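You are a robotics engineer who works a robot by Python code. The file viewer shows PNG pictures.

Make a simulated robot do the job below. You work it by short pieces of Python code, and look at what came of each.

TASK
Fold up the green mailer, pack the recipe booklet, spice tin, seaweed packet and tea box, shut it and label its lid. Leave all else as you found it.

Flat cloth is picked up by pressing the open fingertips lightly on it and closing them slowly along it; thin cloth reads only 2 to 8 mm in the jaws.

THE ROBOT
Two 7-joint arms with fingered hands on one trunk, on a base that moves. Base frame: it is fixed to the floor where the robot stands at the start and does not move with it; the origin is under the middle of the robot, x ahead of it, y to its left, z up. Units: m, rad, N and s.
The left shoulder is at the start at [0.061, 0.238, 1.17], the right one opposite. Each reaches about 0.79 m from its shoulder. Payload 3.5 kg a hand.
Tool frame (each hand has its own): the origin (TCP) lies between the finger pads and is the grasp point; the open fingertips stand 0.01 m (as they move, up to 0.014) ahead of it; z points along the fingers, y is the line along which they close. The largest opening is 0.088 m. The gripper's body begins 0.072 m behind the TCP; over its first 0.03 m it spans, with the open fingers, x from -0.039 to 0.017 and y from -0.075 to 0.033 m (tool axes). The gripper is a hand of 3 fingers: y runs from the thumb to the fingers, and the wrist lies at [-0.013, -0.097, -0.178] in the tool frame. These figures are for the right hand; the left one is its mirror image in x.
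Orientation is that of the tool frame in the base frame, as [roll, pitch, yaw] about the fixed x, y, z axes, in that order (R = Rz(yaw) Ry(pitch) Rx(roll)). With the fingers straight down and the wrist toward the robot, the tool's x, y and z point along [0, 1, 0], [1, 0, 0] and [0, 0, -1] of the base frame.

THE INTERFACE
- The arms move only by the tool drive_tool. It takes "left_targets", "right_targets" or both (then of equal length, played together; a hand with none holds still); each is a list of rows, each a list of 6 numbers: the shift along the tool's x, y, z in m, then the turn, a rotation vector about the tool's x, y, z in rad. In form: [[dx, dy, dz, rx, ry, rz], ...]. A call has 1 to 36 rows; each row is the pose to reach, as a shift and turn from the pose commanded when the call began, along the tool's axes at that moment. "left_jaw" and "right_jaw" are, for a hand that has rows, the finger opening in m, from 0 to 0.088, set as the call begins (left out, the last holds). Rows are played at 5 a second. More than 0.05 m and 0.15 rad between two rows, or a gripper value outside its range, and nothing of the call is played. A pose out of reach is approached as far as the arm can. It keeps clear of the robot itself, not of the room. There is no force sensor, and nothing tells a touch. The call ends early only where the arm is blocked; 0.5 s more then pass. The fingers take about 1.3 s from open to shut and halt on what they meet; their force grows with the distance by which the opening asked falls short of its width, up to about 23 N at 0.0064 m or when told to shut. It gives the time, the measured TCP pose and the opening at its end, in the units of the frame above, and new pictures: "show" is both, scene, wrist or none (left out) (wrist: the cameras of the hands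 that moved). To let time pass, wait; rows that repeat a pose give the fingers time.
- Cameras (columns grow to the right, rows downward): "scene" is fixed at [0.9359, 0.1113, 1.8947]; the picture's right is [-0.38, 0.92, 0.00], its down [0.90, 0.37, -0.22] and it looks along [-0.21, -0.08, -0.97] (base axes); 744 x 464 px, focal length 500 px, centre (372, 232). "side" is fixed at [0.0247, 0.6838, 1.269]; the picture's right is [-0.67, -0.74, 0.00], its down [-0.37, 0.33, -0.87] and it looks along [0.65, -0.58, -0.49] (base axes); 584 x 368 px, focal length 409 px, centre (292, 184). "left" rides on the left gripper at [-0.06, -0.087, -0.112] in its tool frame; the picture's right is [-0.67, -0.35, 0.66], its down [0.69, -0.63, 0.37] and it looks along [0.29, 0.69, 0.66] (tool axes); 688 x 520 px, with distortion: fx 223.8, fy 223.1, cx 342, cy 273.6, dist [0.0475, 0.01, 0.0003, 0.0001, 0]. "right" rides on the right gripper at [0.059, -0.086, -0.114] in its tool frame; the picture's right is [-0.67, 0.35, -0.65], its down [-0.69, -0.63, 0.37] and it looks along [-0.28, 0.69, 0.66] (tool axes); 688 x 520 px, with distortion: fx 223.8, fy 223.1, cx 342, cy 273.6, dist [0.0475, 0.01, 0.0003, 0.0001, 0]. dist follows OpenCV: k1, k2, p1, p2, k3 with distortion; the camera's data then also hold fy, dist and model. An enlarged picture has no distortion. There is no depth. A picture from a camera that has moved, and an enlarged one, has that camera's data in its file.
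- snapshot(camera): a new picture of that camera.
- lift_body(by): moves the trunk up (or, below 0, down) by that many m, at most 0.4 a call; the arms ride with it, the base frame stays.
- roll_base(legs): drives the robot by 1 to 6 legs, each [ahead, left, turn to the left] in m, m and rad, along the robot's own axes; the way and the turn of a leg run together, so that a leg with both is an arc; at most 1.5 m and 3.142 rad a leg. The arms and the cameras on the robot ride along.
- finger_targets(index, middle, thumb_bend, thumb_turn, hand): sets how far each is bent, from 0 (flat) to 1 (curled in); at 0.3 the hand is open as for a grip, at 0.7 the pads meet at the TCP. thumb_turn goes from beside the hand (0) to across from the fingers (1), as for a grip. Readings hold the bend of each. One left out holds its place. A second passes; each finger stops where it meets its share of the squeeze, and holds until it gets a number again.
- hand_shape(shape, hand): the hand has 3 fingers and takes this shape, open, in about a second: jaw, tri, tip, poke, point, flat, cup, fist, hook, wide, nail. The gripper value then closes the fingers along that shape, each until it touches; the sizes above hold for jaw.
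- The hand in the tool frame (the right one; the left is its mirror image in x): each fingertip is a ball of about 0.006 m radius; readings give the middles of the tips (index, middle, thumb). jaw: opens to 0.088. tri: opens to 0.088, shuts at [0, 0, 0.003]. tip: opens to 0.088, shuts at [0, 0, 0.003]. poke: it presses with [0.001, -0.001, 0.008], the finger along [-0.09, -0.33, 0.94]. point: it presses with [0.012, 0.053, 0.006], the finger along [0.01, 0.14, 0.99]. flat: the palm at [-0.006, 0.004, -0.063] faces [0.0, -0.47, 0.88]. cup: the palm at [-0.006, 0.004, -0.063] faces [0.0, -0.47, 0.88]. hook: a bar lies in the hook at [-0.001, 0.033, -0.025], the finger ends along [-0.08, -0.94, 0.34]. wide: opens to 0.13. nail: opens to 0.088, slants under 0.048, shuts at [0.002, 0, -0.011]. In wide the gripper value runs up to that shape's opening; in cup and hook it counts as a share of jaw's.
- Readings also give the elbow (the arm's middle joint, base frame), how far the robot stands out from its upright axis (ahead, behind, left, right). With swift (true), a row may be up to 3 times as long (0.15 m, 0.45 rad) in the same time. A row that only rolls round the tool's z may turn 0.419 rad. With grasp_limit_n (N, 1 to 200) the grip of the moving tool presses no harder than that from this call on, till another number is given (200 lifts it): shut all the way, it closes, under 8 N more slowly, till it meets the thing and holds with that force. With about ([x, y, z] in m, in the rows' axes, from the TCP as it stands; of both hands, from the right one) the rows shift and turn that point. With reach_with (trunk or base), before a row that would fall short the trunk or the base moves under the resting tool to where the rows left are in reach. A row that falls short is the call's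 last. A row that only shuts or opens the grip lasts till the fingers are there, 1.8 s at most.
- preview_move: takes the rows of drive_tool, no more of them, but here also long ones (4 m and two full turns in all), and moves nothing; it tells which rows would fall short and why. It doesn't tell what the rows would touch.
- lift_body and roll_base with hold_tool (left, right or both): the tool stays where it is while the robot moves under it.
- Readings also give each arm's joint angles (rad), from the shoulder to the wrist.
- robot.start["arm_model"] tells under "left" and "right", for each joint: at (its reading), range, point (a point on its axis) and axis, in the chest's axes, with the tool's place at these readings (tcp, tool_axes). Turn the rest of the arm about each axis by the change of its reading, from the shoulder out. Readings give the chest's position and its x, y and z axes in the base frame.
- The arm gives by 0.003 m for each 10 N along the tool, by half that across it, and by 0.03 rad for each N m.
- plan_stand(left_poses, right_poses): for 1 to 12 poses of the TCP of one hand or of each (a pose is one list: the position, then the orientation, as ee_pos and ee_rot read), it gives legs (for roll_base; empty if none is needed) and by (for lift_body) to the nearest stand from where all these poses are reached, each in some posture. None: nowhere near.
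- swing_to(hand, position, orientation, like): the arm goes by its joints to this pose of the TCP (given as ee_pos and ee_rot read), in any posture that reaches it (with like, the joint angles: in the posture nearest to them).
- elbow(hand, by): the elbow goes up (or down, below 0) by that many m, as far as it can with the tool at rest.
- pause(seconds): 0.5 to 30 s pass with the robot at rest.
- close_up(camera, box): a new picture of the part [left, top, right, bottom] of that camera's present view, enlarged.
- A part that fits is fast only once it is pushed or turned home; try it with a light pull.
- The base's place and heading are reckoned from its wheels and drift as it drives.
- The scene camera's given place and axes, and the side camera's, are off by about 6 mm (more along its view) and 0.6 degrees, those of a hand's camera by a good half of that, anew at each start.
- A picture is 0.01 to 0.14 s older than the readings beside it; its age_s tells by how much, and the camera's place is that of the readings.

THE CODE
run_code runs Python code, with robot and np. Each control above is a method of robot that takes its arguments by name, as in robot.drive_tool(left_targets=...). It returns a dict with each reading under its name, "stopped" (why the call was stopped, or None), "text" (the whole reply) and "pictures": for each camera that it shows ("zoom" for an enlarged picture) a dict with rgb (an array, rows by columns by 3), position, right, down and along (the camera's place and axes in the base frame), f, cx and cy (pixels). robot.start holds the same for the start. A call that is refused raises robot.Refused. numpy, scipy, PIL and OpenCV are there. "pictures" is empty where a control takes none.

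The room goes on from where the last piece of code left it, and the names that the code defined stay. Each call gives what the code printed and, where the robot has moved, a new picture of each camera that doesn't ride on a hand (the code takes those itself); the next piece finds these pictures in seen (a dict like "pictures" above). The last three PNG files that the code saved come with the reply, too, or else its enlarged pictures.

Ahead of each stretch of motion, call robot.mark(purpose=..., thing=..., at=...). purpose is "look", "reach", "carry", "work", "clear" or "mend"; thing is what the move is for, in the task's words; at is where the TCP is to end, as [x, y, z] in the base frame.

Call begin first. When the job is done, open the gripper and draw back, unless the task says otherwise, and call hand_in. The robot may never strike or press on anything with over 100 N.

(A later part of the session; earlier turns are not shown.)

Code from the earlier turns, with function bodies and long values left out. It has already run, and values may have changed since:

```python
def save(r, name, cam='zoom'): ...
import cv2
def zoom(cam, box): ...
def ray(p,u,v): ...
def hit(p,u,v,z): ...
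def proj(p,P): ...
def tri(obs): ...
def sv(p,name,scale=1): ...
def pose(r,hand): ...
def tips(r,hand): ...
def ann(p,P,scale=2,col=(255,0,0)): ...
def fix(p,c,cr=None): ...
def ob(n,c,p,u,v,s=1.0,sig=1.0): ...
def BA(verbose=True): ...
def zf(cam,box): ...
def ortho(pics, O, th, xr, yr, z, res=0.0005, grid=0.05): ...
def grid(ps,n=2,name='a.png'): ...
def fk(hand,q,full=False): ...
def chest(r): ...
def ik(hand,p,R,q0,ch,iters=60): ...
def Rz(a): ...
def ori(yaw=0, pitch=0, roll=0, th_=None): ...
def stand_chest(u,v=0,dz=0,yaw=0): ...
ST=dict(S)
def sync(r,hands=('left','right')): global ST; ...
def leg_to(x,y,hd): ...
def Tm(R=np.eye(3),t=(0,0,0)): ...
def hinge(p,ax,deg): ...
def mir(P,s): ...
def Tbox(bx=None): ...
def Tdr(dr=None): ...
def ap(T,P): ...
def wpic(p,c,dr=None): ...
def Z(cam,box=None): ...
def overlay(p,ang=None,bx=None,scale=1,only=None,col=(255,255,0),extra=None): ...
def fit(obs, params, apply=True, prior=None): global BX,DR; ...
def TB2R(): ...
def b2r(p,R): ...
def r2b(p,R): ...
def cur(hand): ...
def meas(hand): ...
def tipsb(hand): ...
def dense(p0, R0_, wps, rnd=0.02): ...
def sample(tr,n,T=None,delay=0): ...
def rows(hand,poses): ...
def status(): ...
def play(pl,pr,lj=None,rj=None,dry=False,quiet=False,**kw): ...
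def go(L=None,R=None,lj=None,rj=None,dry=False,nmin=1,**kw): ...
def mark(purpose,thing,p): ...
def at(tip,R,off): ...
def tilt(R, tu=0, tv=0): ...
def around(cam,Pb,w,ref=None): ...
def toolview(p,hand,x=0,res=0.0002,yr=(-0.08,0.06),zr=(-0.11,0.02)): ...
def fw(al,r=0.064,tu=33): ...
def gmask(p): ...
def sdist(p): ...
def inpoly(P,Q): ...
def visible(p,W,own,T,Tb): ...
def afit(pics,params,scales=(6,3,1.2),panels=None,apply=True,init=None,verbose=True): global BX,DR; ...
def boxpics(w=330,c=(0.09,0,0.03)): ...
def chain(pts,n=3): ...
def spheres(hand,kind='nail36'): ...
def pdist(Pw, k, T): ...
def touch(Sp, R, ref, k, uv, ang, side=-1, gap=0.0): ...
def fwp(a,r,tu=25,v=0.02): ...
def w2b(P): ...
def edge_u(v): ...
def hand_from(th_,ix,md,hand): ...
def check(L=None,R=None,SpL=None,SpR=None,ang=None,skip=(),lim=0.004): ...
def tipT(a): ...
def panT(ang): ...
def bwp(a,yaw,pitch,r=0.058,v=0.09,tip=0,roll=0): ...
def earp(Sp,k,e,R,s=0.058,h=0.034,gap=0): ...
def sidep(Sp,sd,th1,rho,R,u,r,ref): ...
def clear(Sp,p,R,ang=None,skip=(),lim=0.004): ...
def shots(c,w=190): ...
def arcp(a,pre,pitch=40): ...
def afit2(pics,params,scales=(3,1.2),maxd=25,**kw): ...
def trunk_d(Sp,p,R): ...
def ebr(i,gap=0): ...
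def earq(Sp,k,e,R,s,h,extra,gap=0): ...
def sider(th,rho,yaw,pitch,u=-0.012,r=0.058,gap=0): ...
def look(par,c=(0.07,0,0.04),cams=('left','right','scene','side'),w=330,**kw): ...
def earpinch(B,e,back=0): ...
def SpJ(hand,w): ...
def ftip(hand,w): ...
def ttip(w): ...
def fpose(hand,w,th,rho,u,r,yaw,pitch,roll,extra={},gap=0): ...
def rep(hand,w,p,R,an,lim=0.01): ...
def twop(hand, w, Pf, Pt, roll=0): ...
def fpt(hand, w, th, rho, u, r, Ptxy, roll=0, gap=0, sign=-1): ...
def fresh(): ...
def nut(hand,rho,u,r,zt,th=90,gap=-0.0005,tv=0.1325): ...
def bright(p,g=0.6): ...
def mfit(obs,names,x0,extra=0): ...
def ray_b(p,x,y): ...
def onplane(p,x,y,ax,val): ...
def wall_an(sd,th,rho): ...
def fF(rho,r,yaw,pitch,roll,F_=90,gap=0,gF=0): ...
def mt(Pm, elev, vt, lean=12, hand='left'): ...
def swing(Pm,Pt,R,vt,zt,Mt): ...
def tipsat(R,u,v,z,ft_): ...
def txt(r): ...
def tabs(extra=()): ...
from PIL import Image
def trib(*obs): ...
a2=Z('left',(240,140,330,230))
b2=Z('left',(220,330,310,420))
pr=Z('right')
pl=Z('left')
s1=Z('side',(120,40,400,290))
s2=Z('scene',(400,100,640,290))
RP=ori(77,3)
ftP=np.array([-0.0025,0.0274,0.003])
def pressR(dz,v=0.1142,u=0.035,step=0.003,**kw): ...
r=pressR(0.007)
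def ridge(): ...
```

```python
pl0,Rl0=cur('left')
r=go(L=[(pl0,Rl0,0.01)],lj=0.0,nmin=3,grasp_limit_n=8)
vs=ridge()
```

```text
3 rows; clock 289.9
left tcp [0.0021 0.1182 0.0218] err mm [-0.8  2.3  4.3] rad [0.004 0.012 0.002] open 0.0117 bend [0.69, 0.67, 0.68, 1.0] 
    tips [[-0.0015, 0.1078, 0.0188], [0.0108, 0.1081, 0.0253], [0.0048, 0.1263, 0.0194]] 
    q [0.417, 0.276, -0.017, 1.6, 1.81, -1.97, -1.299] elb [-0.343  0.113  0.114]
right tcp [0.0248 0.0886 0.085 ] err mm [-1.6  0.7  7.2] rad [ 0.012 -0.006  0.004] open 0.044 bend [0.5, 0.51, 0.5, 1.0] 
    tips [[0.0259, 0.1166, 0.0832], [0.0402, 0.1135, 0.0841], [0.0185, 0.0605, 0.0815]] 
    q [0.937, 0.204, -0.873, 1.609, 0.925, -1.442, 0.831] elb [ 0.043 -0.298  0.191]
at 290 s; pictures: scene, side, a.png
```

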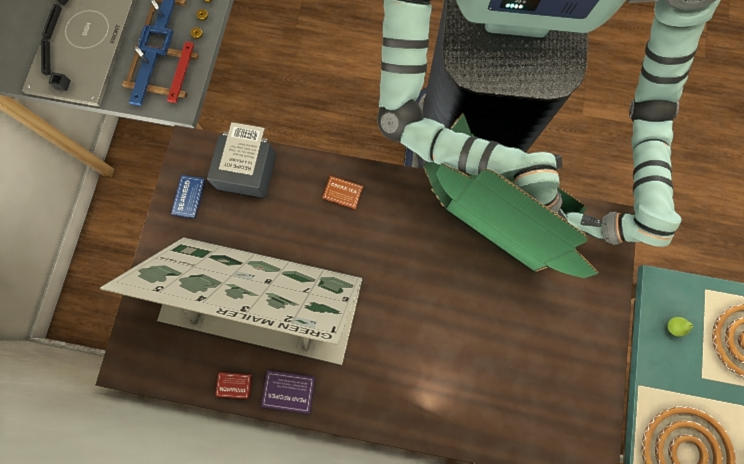

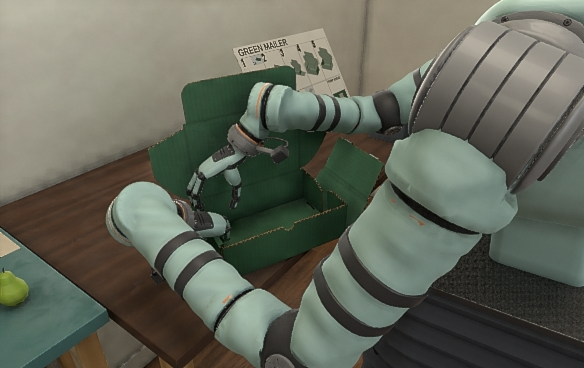

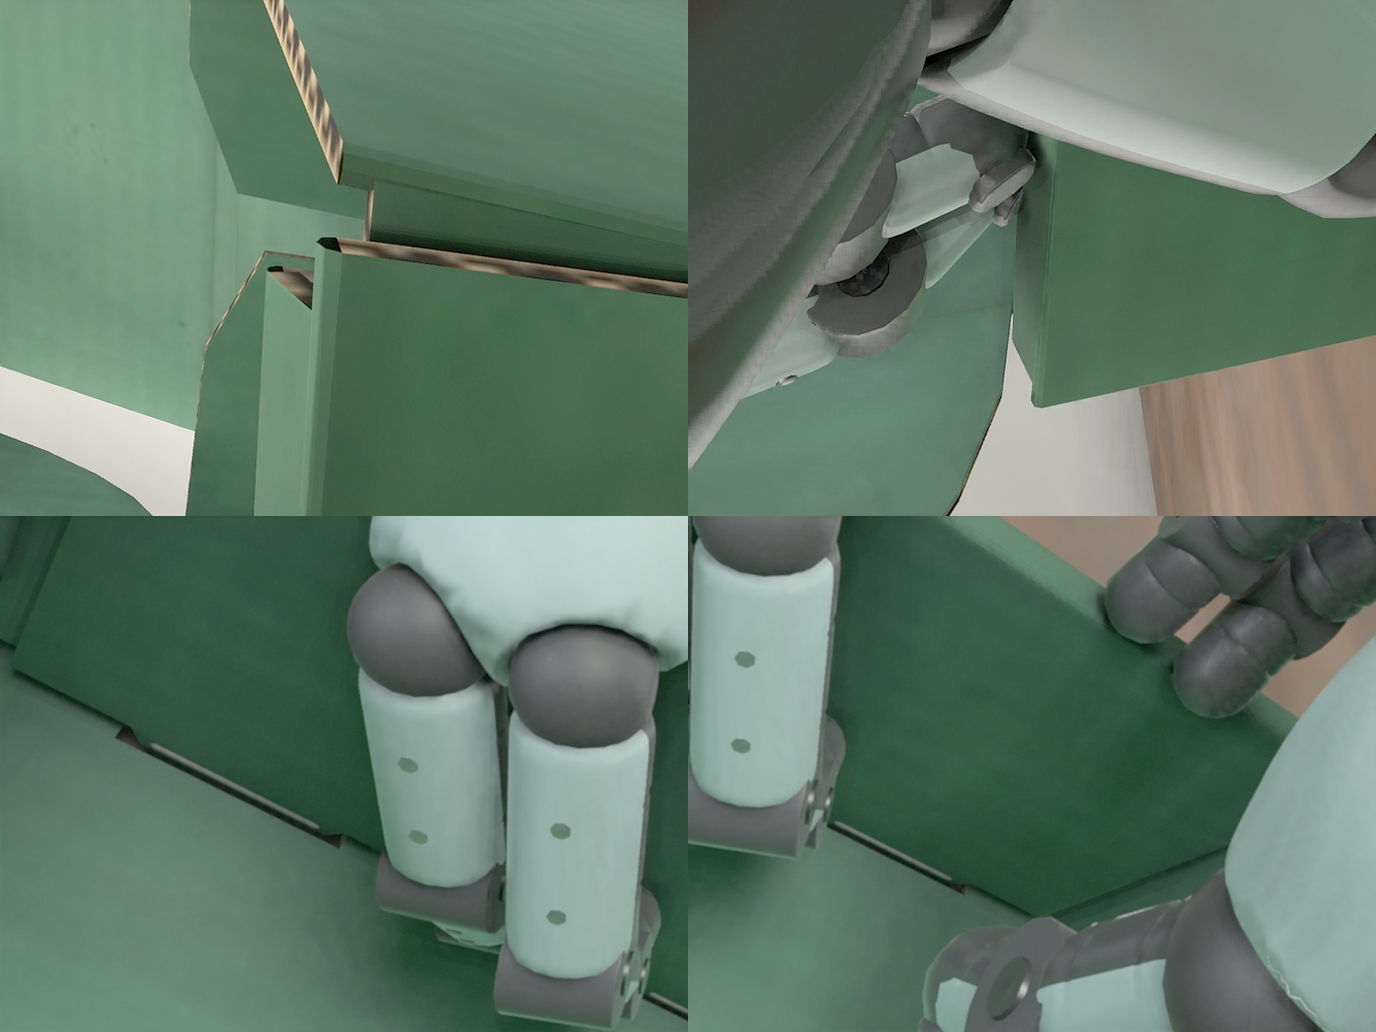

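```python
r=pressR(0.0145,v=0.1150,step=0.0025)
vs=ridge()
```

```text
4 rows; clock 291.2
left tcp [0.0017 0.118  0.0219] err mm [-1.2  2.1  4.4] rad [0.    0.009 0.001] open 0.0107 bend [0.68, 0.67, 0.68, 1.0] 
    tips [[-0.0017, 0.106, 0.0179], [0.0104, 0.1079, 0.0254], [0.0046, 0.1273, 0.0204]] 
    q [0.419, 0.276, -0.014, 1.592, 1.815, -1.972, -1.307] elb [-0.342  0.113  0.113]
right tcp [0.0251 0.0892 0.0821] err mm [-1.2  0.5 11.8] rad [ 0.03  -0.01   0.003] open 0.0446 bend [0.49, 0.5, 0.5, 1.0] 
    tips [[0.0264, 0.119, 0.0827], [0.0398, 0.1146, 0.0813], [0.0188, 0.0612, 0.078]] 
    q [0.927, 0.204, -0.876, 1.609, 0.897, -1.414, 0.824] elb [ 0.044 -0.3    0.189]
at 291 s; pictures: scene, side, a.png
```

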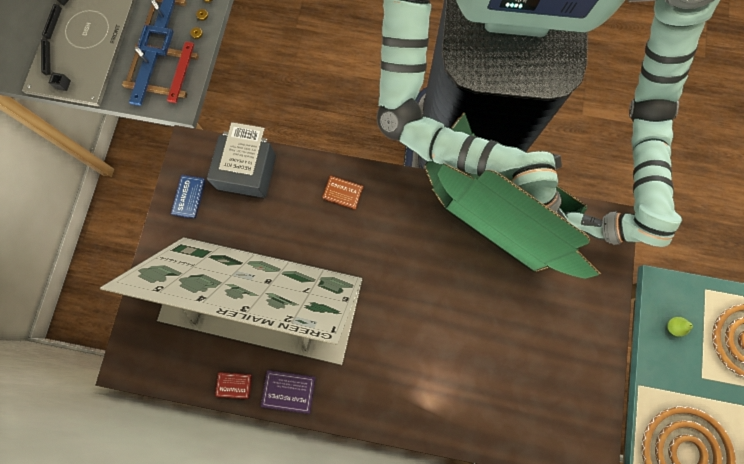

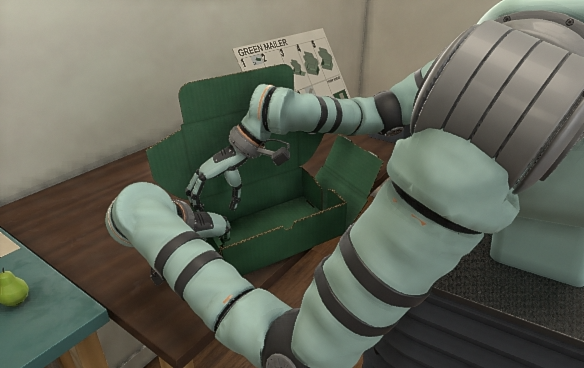

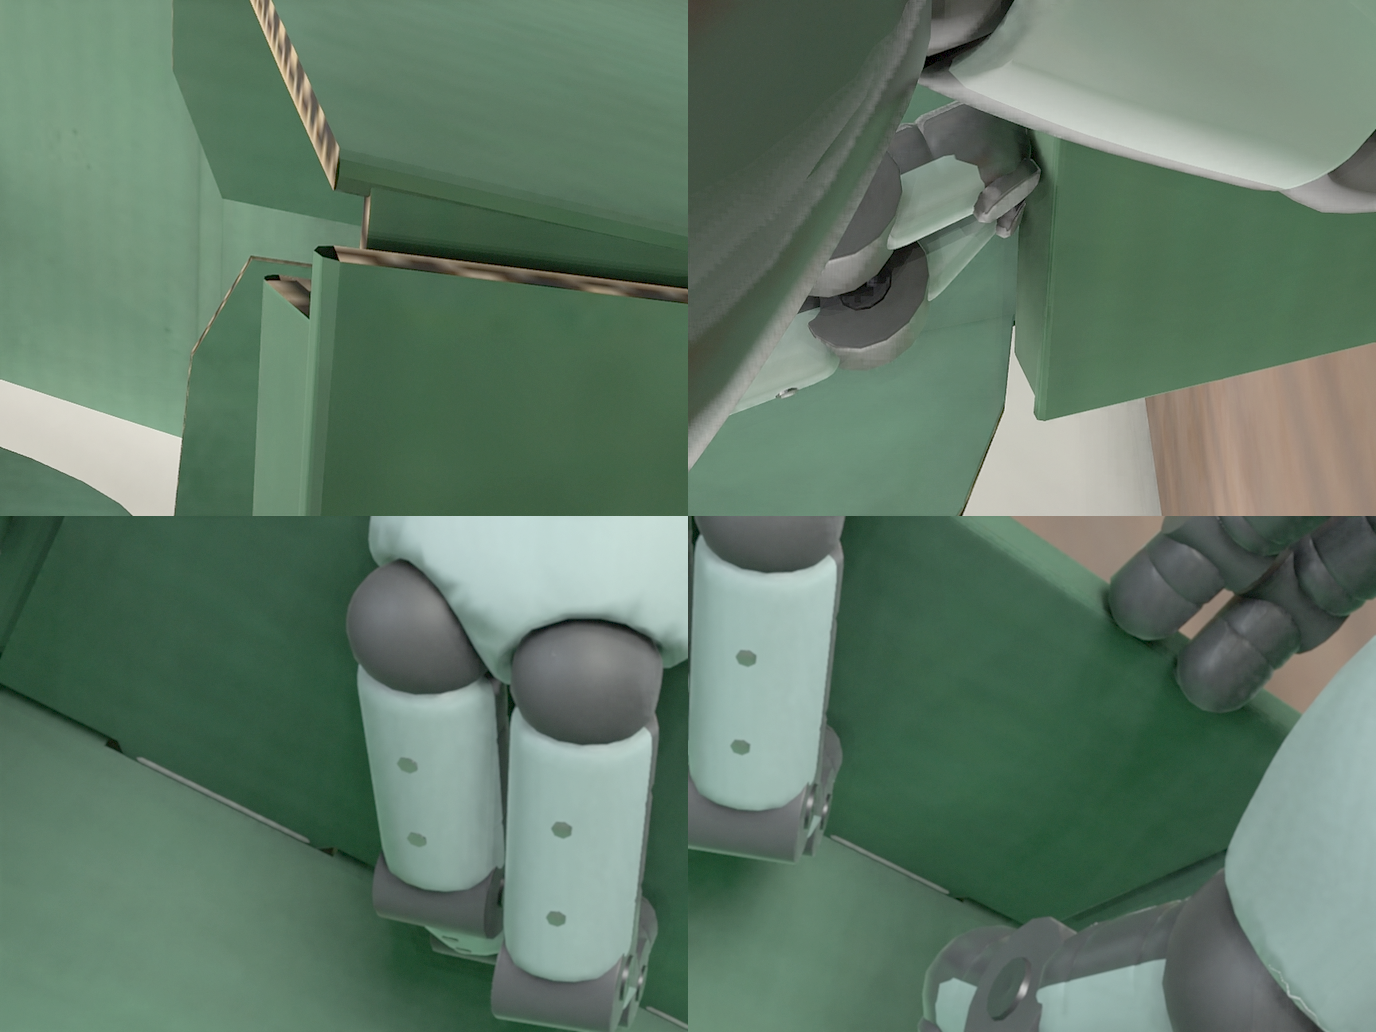

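```python
s=around('side',np.array([0.075,0.118,0.075]),50); sc=around('scene',np.array([0.075,0.118,0.075]),70)
l=Z('left',(245,370,295,410)); rr=Z('right',(150,170,230,230)); r2=Z('right',(300,290,400,365))
grid([bright(x,.55) for x in(s,sc,l,rr,r2)],2,'a.png')
for p in (l,rr): print(p['cam'],ap(np.linalg.inv(Tbox()),p['position']))
```

```text
left [-0.107   0.2017  0.084 ]
right [-0.0545  0.0094  0.1897]
at 291 s; pictures: a.png
```

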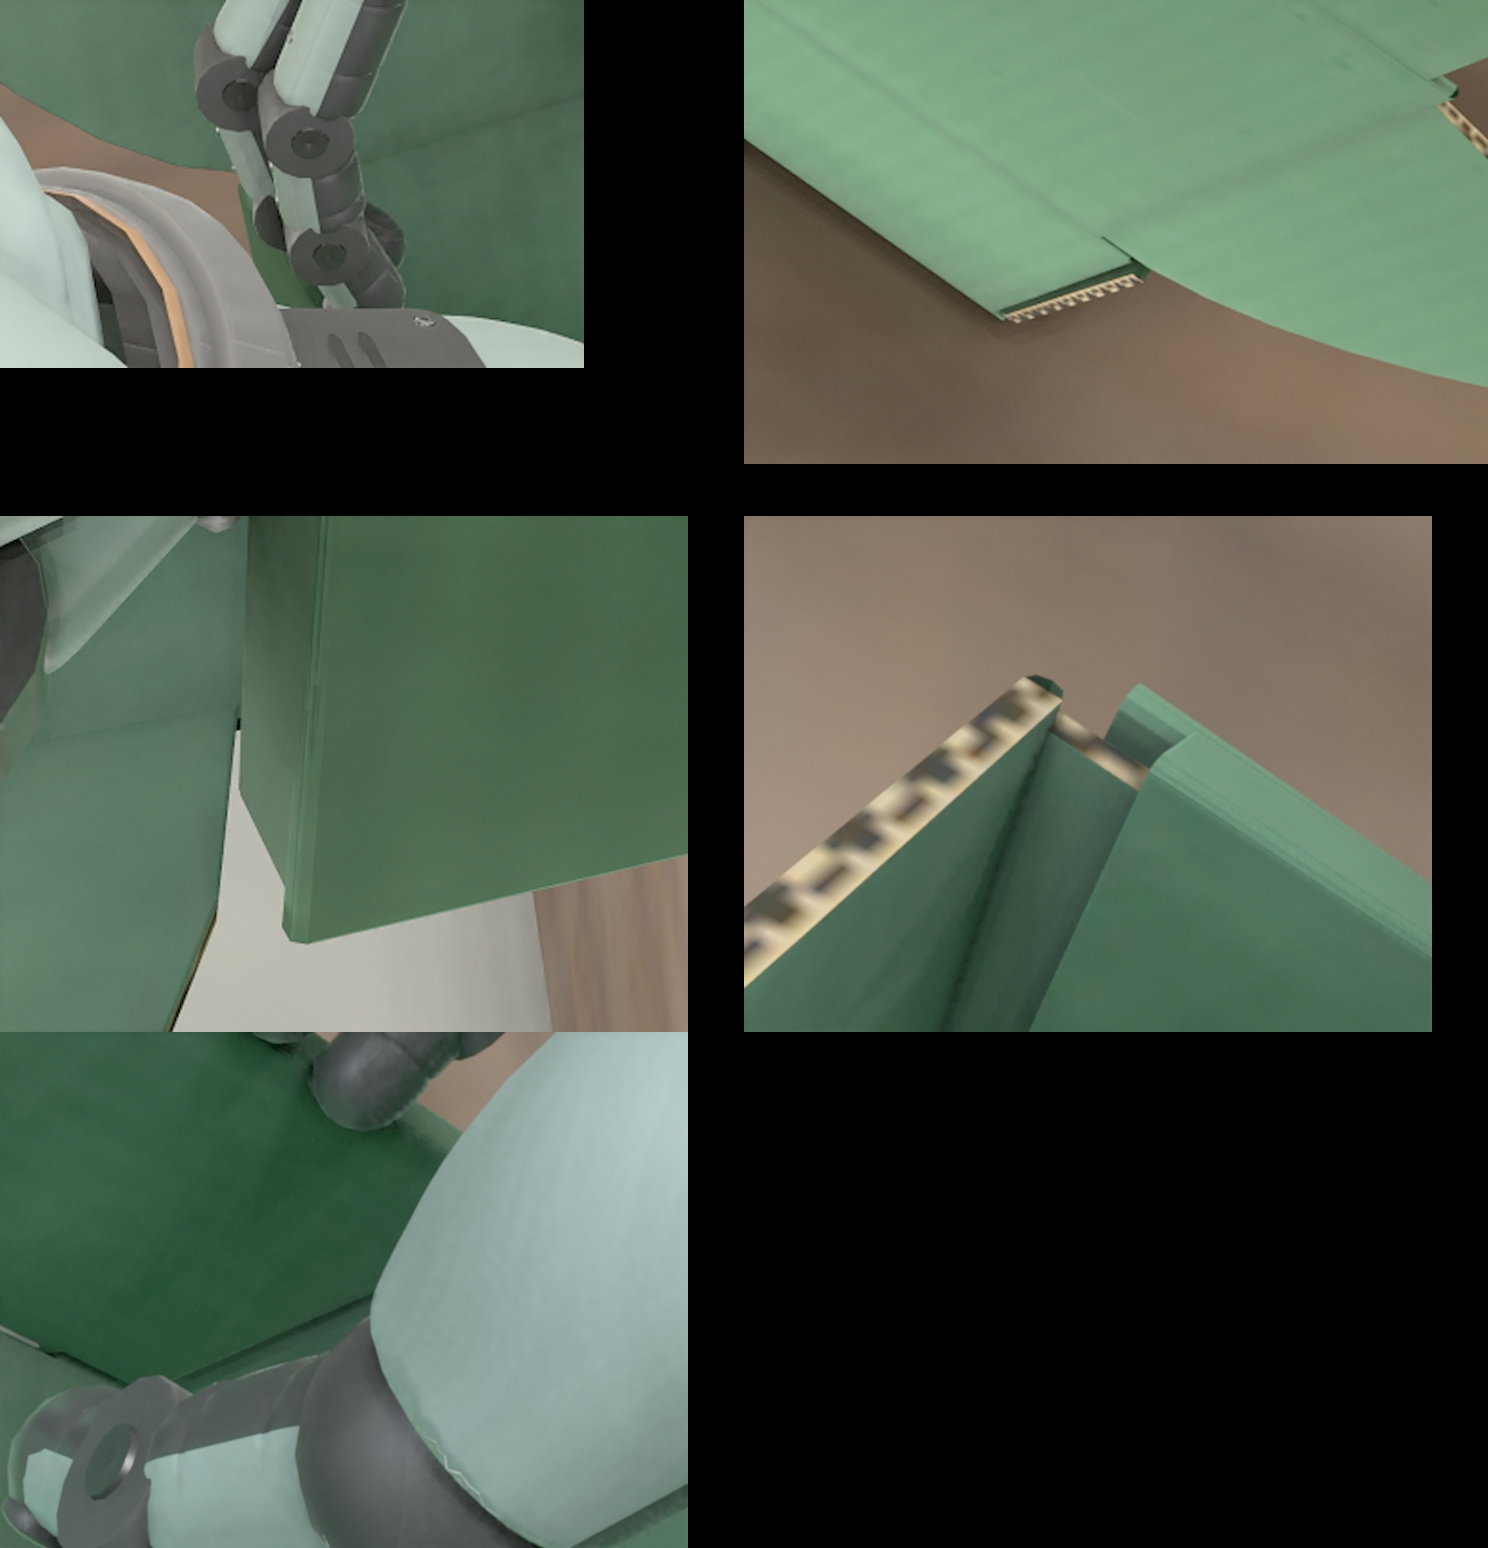

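```python
pl0,Rl0=cur('left')
r=go(L=[(pl0+[0,0.001,0.003],Rl0,0.001)],R=[(at((0.035,0.1125,0.0773+0.006-0.0145),RP,ftP),RP,0.001)],lj=0.02,grasp_limit_n=200)
vs=ridge()
```

```text
4 rows; clock 293.1
left tcp [0.002  0.116  0.0219] err mm [-0.9 -0.8  1.4] rad [ 0.004 -0.003  0.001] open 0.0204 bend [0.61, 0.62, 0.61, 1.0] 
    tips [[-0.0001, 0.0997, 0.018], [0.0122, 0.1004, 0.0263], [0.0027, 0.1316, 0.0193]] 
    q [0.415, 0.274, -0.014, 1.599, 1.812, -1.967, -1.312] elb [-0.342  0.111  0.112]
right tcp [0.0236 0.0876 0.0827] err mm [-2.8  1.4 12.4] rad [ 0.034 -0.009  0.003] open 0.0439 bend [0.49, 0.5, 0.5, 1.0] 
    tips [[0.0255, 0.1176, 0.0813], [0.0392, 0.1122, 0.0808], [0.0173, 0.0596, 0.0785]] 
    q [0.923, 0.209, -0.876, 1.618, 0.897, -1.414, 0.824] elb [ 0.044 -0.302  0.187]
at 293 s; pictures: scene, side, a.png
```

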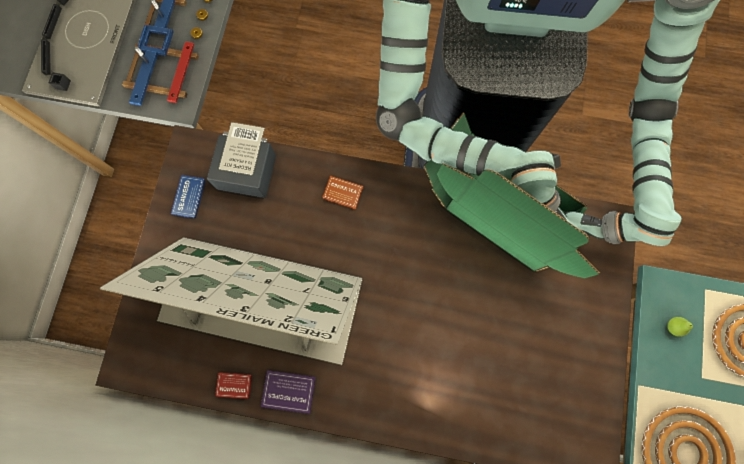

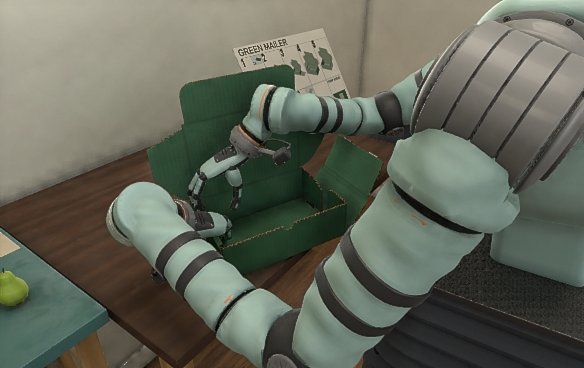

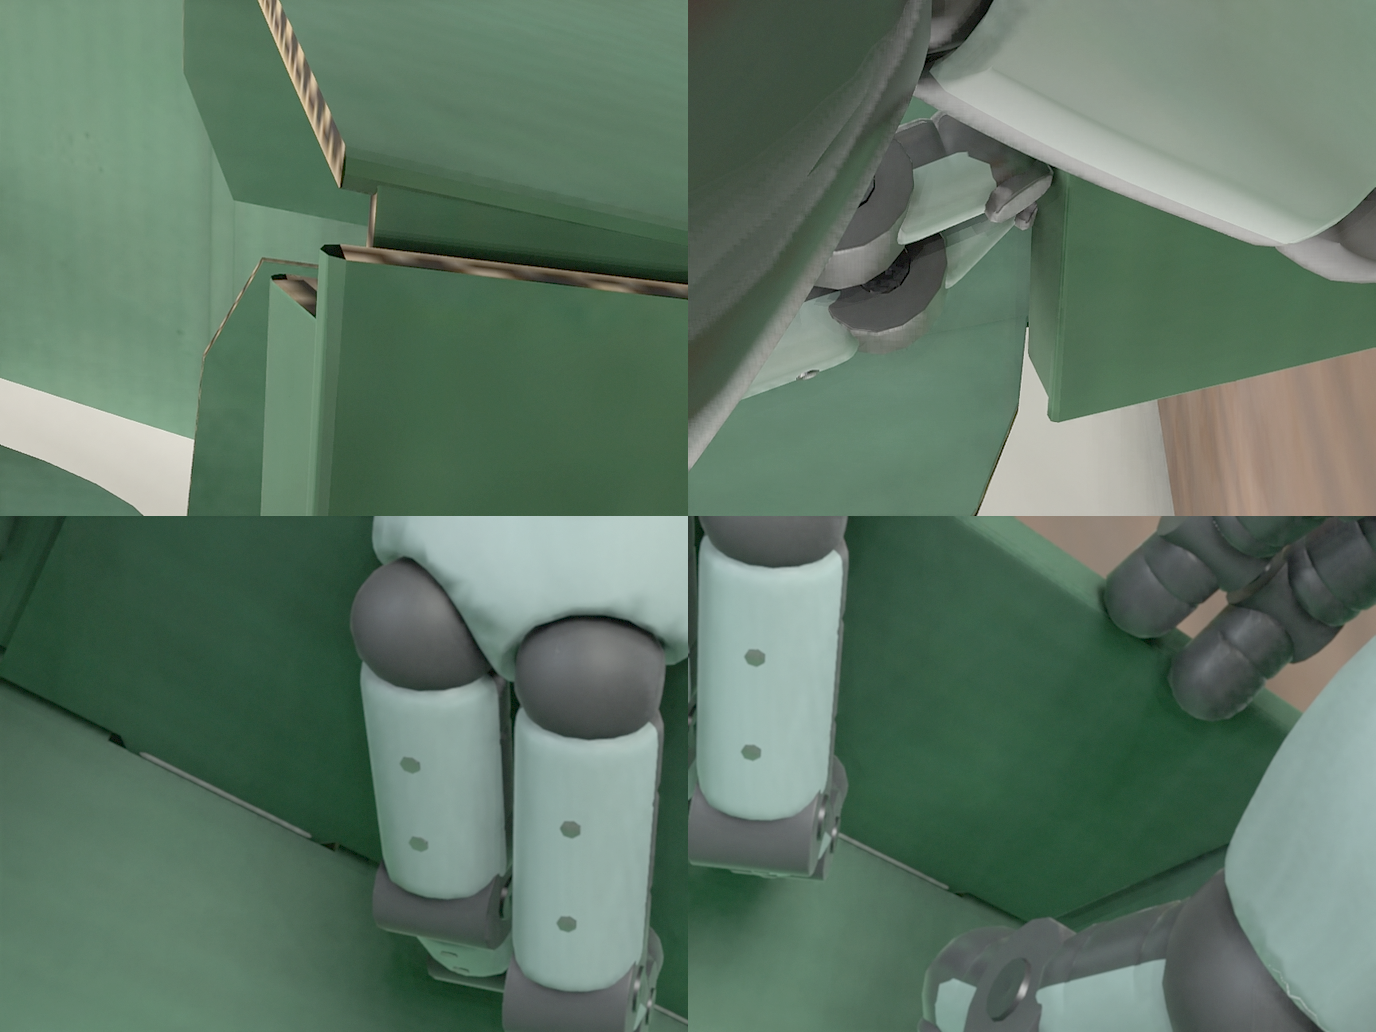

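```python
r=pressR(0.020,v=0.1125,step=0.002)
vs=ridge()
```

```text
3 rows; clock 294.3
left tcp [0.0017 0.1158 0.0218] err mm [-1.3 -1.   1.3] rad [ 0.002  0.001 -0.   ] open 0.0204 bend [0.61, 0.62, 0.61, 1.0] 
    tips [[-0.0005, 0.0995, 0.018], [0.0118, 0.1002, 0.0262], [0.0023, 0.1314, 0.0191]] 
    q [0.417, 0.274, -0.014, 1.597, 1.81, -1.967, -1.312] elb [-0.342  0.111  0.112]
right tcp [0.0234 0.0884 0.0812] err mm [-3.   2.1 16.4] rad [ 0.044 -0.009  0.003] open 0.0446 bend [0.49, 0.51, 0.5, 1.0] 
    tips [[0.0247, 0.1183, 0.0818], [0.0391, 0.112, 0.0808], [0.0171, 0.0604, 0.0767]] 
    q [0.916, 0.211, -0.876, 1.62, 0.885, -1.395, 0.819] elb [ 0.041 -0.303  0.185]
at 294 s; pictures: scene, side, a.png
```

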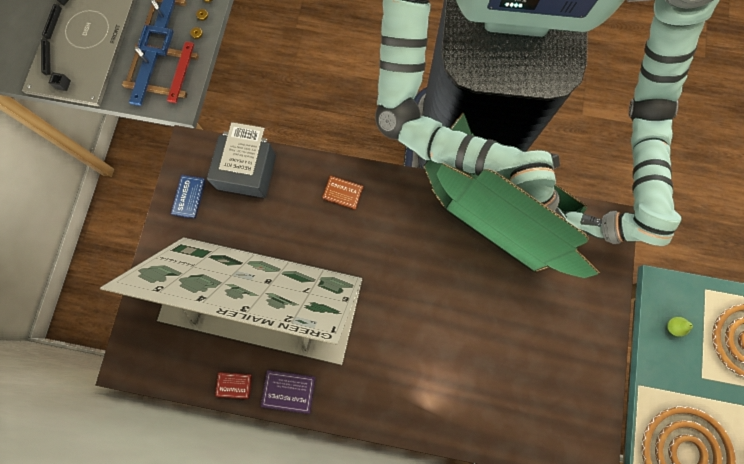

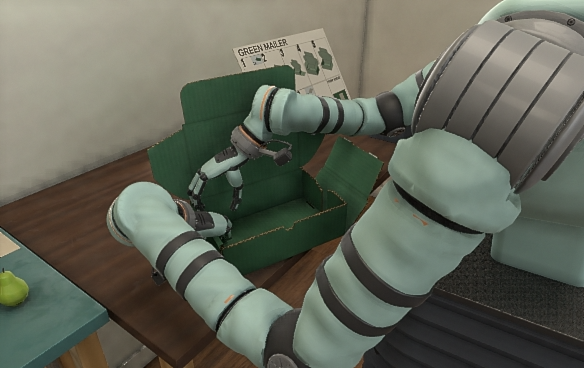

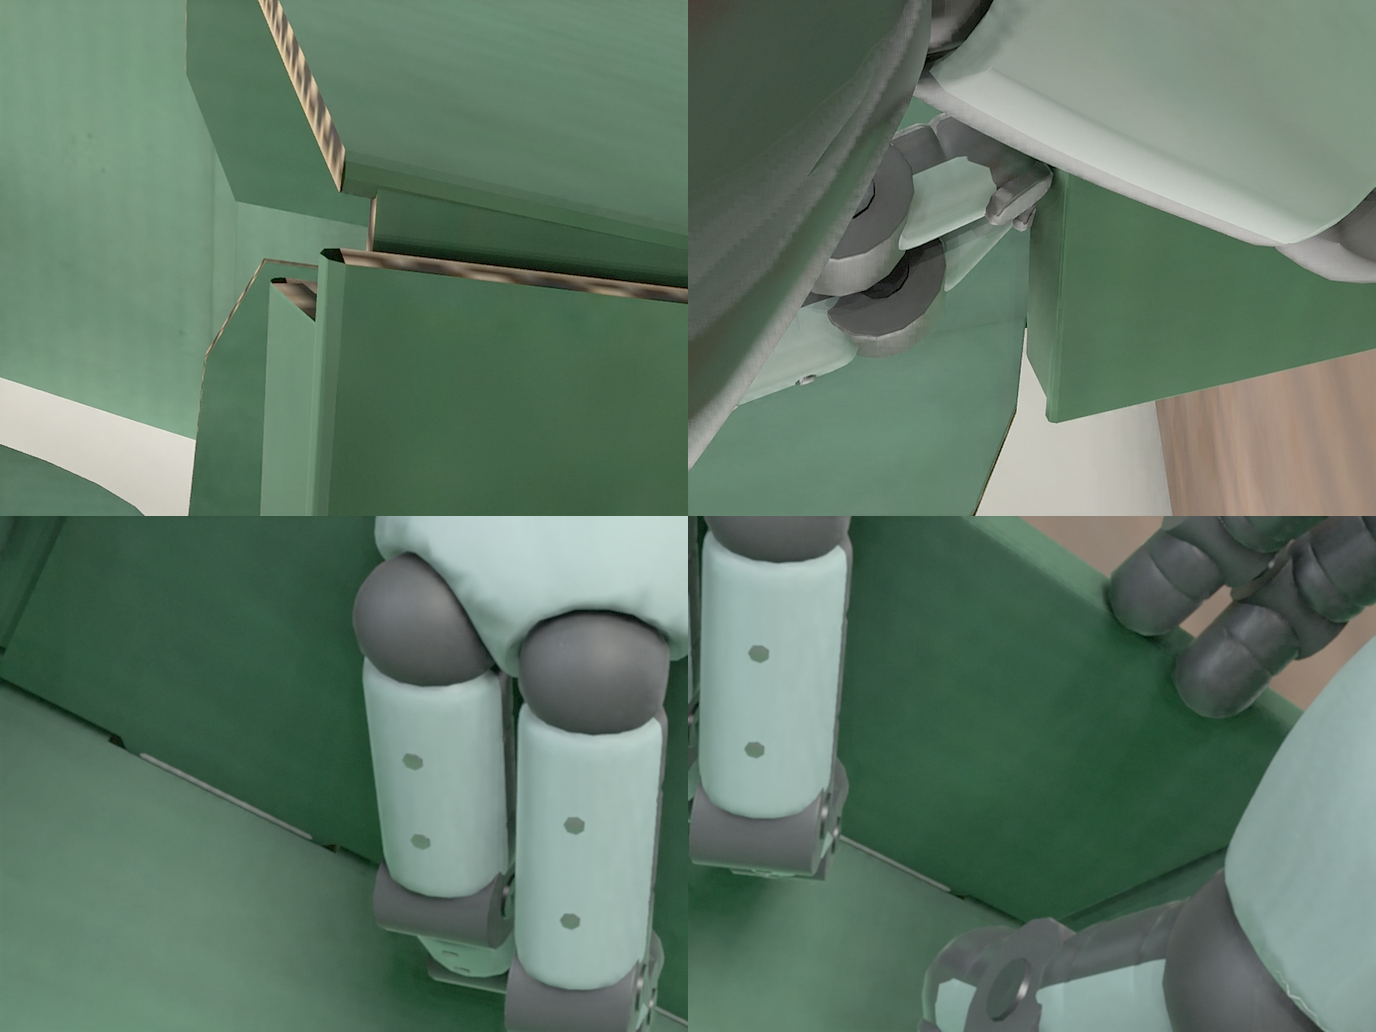

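```python
pl0,Rl0=cur('left')
up=pl0-Rl0[:,2]*0.082
RF=tilt(ori(-80,6),36)
mid=np.array([0.009,0.016,0.003])   # middle fingertip, jaw 0.02
pF0=at((-0.084-0.006-0.008,0.085,0.064),RF,mid); pF1=at((-0.0795-0.006+0.001,0.085,0.064),RF,mid)
over=np.array([pF0[0]-0.004,pF0[1]+0.008,0.099])
L=[(up,Rl0,0.018),(over,RF,0.02),(pF0,RF,0.015)]
print(up,over,pF0,pF1)
SL20=SpJ('left',0.02)
check(L=L,SpL=SL20,SpR=SpJ('right',0.044),skip=('oL','sL','iL','eFL','eBL'))
rep('left',0.02,pF1,RF,None); rep('left',0.02,over,RF,None)
go(L=L+[(pF1,RF,0.004)],dry=True)
```

```text
[-0.0407  0.1224  0.0897] [-0.1122  0.1074  0.099 ] [-0.1082  0.0994  0.0582] [-0.0947  0.0994  0.0582]
rows 11 hand-hand min 0.024
  tcp [-0.0947  0.0994  0.0582] f [-0.09   0.084  0.06 ] t [-0.095  0.116  0.053] {'F': (-4.4, 29), 'eFL': (7.6, 9), 'oL': (9.3, 9)} (0.18, 10)
  tcp [-0.1122  0.1074  0.099 ] f [-0.108  0.092  0.101] t [-0.112  0.124  0.094] {} (0.178, 10)
14 rows every row is in reach
left fingertips at the last pose, as now bent (base frame): [[0.453, 0.395, 0.84], [0.466, 0.395, 0.848], [0.462, 0.426, 0.837]]
at 294 s; pictures: scene, side
```

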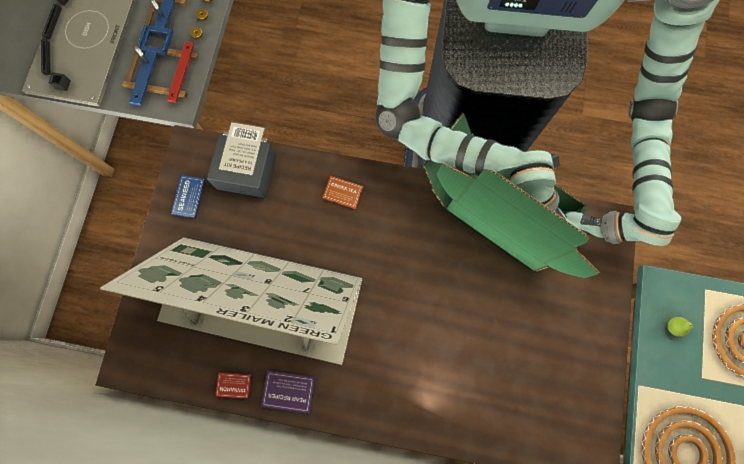

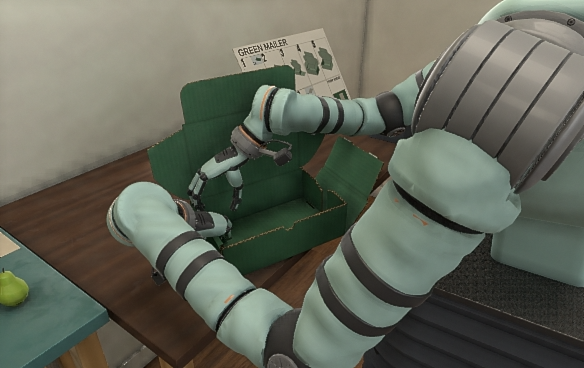

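```python
mark('work','front wall of the mailer',pF1)
r=go(L=L,R=[(at((0.035,0.1125,0.0773+0.006-0.013),RP,ftP),RP,0.002)])
def ridge2():
    a=around('left',np.array([-0.076,0.118,0.072]),90); b=Z('right',(150,170,230,230)); c=Z('right',(170,250,285,337)); d=Z('right',(255,290,370,377))
    grid([bright(x,.55) for x in(a,b,c,d)],2,'a.png'); return a,b,c,d
vs=ridge2()
```

```text
11 rows; clock 297.7
left tcp [-0.1091  0.101   0.0596] err mm [-0.8  1.5  1.5] rad [-0.003 -0.001 -0.006] open 0.0204 bend [0.61, 0.62, 0.61, 1.0] 
    tips [[-0.1098, 0.0842, 0.0573], [-0.0983, 0.0866, 0.0663], [-0.1092, 0.1163, 0.0554]] 
    q [0.072, 0.346, 0.124, 2.025, 2.046, -2.004, -1.197] elb [-0.449  0.084  0.098]
right tcp [0.0238 0.0882 0.083 ] err mm [-2.5  1.9 11.2] rad [ 0.027 -0.007  0.002] open 0.0435 bend [0.5, 0.5, 0.5, 1.0] 
    tips [[0.0251, 0.1153, 0.0814], [0.0391, 0.1136, 0.0822], [0.0175, 0.0601, 0.079]] 
    q [0.927, 0.209, -0.873, 1.616, 0.906, -1.422, 0.826] elb [ 0.042 -0.298  0.189]
at 298 s; pictures: scene, side, a.png
```

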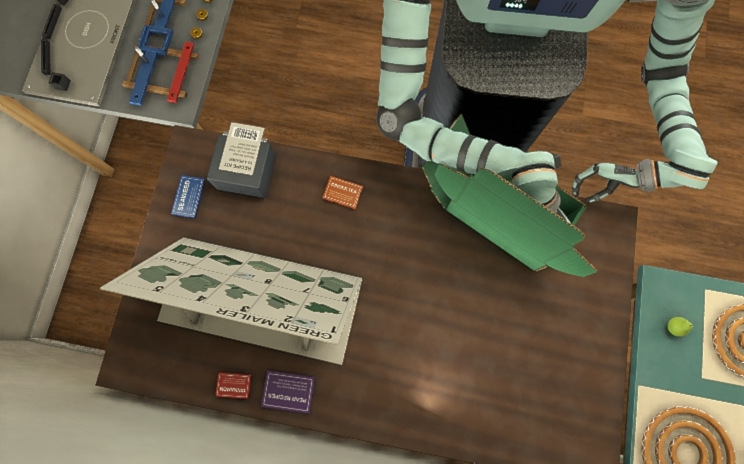

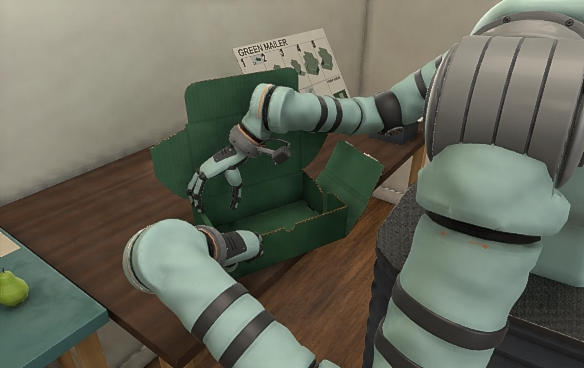

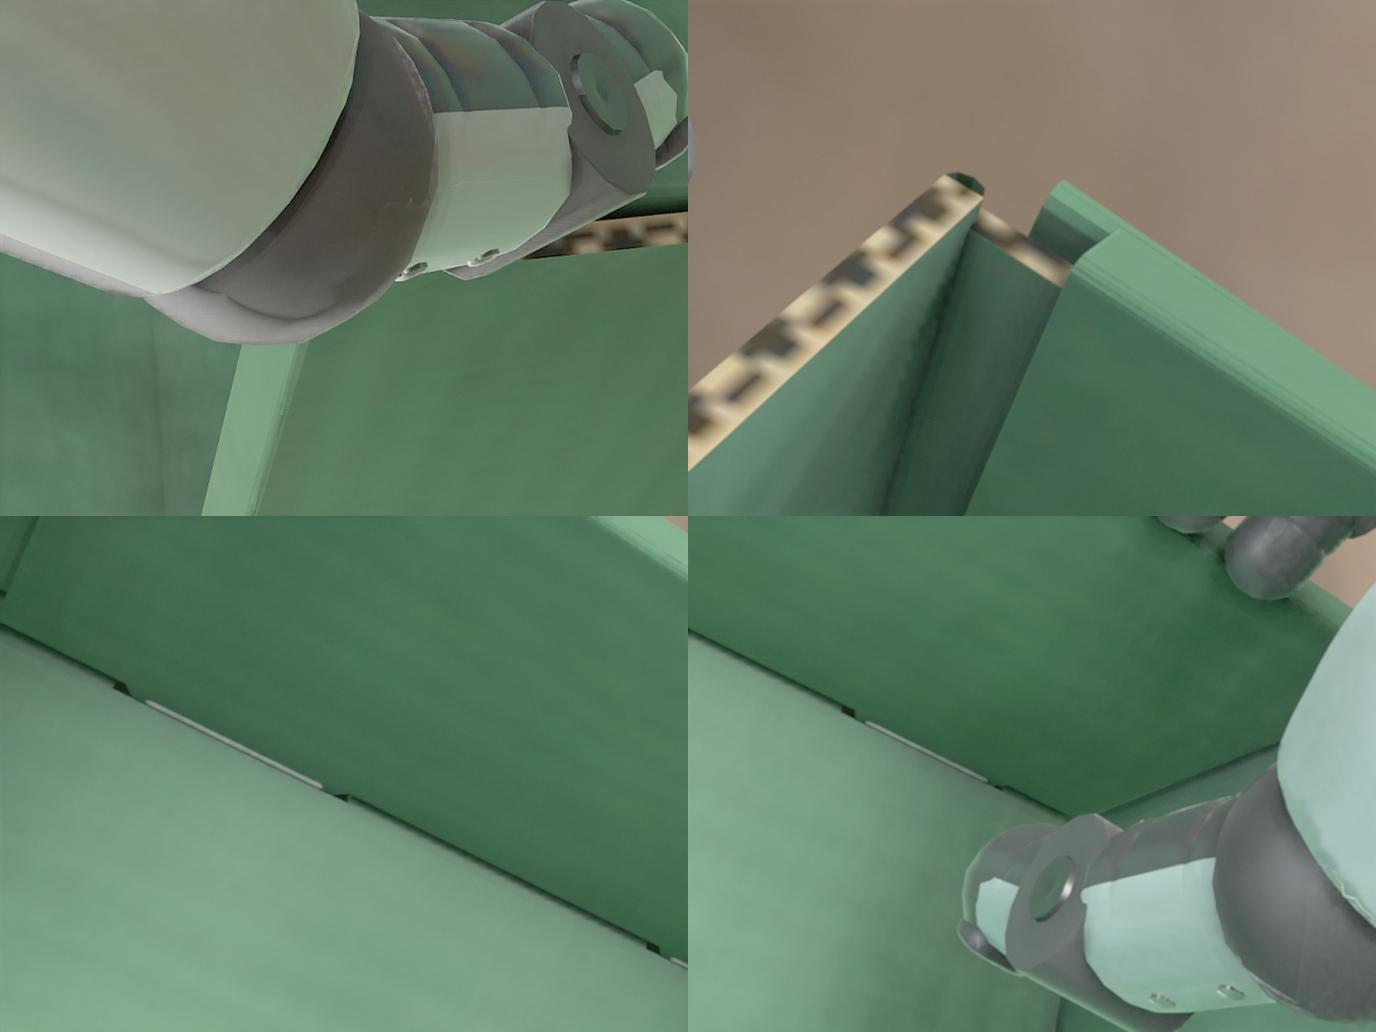

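```python
def rect(p,u0,u1,v0,v1,z=0,res=0.00005,n=1):
    us=np.arange(u0,u1,res); vs_=np.arange(v1,v0,-res); U,V=np.meshgrid(us,vs_)
    q=proj(p,ap(Tbox(),np.c_[U.ravel(),V.ravel(),np.full(U.size,z)]))
    return cv2.remap(p['rgb'],(q[:,0]-.5).reshape(U.shape).astype(np.float32),(q[:,1]-.5).reshape(U.shape).astype(np.float32),cv2.INTER_CUBIC)
def avg(cam,box,n=4):
    ps=[Z(cam,box) for i in range(n)]; p=ps[0]; p['rgb']=np.mean([x['rgb'] for x in ps],0).astype(np.uint8); return p
c=avg('right',(180,268,240,313)); d=avg('right',(268,310,328,355))
P=onplane(c,344,260,2,0); print(P, onplane(d,344,260,2,0))
A=rect(c,-0.066,-0.016,0.102,0.118,res=0.00004); B=rect(d,0.018,0.068,0.102,0.118,res=0.00004)
def st(x): x=x.astype(float); return np.clip((x/ x.max())**0.7*255,0,255).astype(np.uint8)
Image.fromarray(np.vstack([st(A),st(B)])).save('a.png'); print(A.shape, ap(np.linalg.inv(Tbox()),c['position']))
```

```text
[-0.0395  0.1081  0.    ] [0.048  0.1098 0.    ]
(400, 1250, 3) [-0.0519  0.0092  0.1908]
at 298 s; pictures: a.png
```

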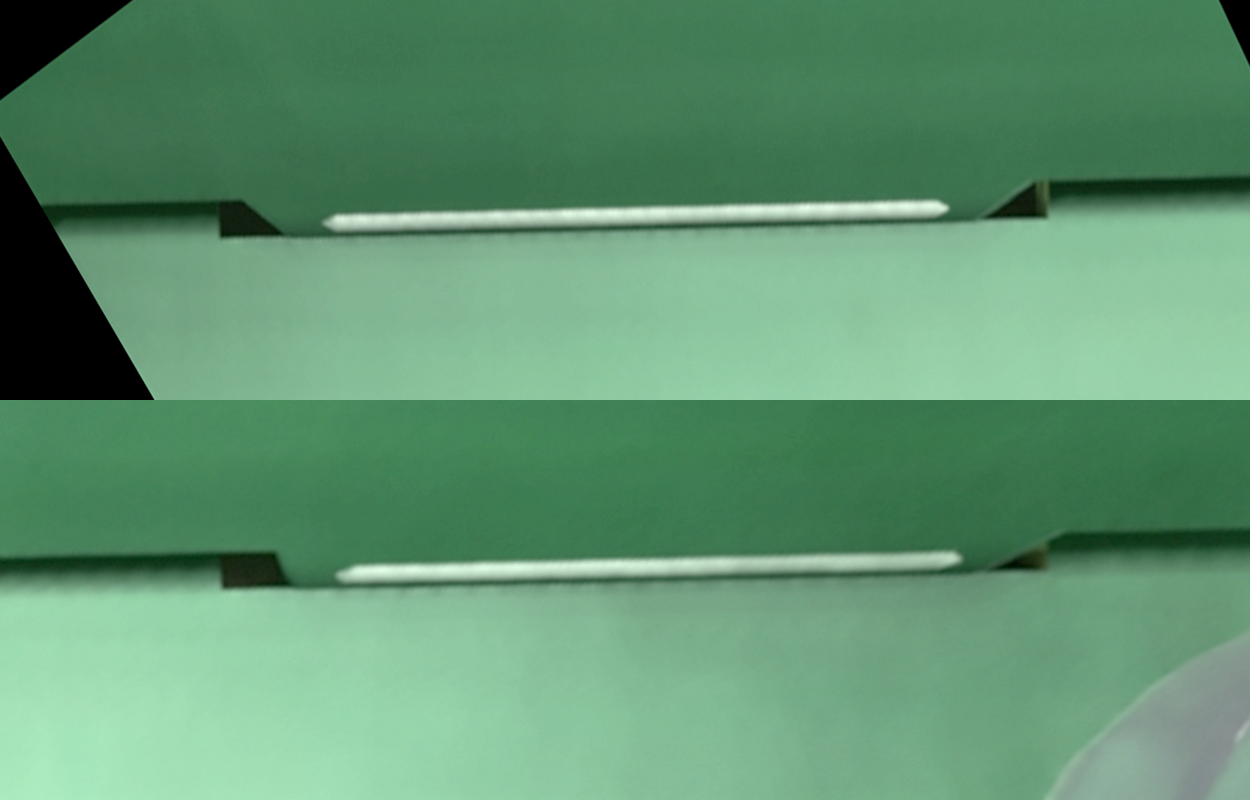

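```python
def depth(cb=(180,268,240,313),db=(268,310,328,355),sd=1,cam='right',auto=True):
    ims=[]
    for u in(-0.042,0.042):
        p0=Z(cam); q=proj(p0,ap(Tbox(),np.array([[u-0.024,sd*VR,0],[u+0.024,sd*VR,0]]))); m=q.mean(0); w=max(abs(q[1]-q[0])[0]*1.25,abs(q[1]-q[0])[1]*1.25*688/520,50)
        p=avg(cam,(int(m[0]-w/2),int(m[1]-w*.378),int(m[0]+w/2),int(m[1]+w*.378)),2)
        A=rect(p,u-0.025,u+0.025,sd*VR-0.008,sd*VR+0.008,res=0.00004); ims.append(st(A if sd>0 else A[::-1]))
    Image.fromarray(np.vstack(ims)).save('b.png'); print('cam',ap(np.linalg.inv(Tbox()),p['position']))
VR=0.110
r=go(L=[(pF1+[0.002,0,0],RF,0.004)])
vs=ridge2(); depth()
```

```text
4 rows; clock 299.0
left tcp [-0.0961  0.1005  0.0602] err mm [-3.4  1.1  2.1] rad [-0.005 -0.004 -0.008] open 0.0203 bend [0.61, 0.64, 0.61, 1.0] 
    tips [[-0.0969, 0.0838, 0.058], [-0.0868, 0.0875, 0.0663], [-0.0962, 0.1158, 0.056]] 
    q [0.108, 0.333, 0.105, 1.998, 2.019, -1.993, -1.196] elb [-0.438  0.086  0.099]
right tcp [0.0221 0.0872 0.0844] err mm [-4.2  0.9 12.6] rad [ 0.028 -0.01   0.005] open 0.0435 bend [0.51, 0.49, 0.5, 1.0] 
    tips [[0.0232, 0.1144, 0.0839], [0.0385, 0.114, 0.0822], [0.0159, 0.0591, 0.0804]] 
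    q [0.927, 0.209, -0.874, 1.616, 0.906, -1.422, 0.826] elb [ 0.043 -0.301  0.188]
cam [-0.0551  0.0086  0.1913]
at 299 s; pictures: scene, side, a.png, b.png
```

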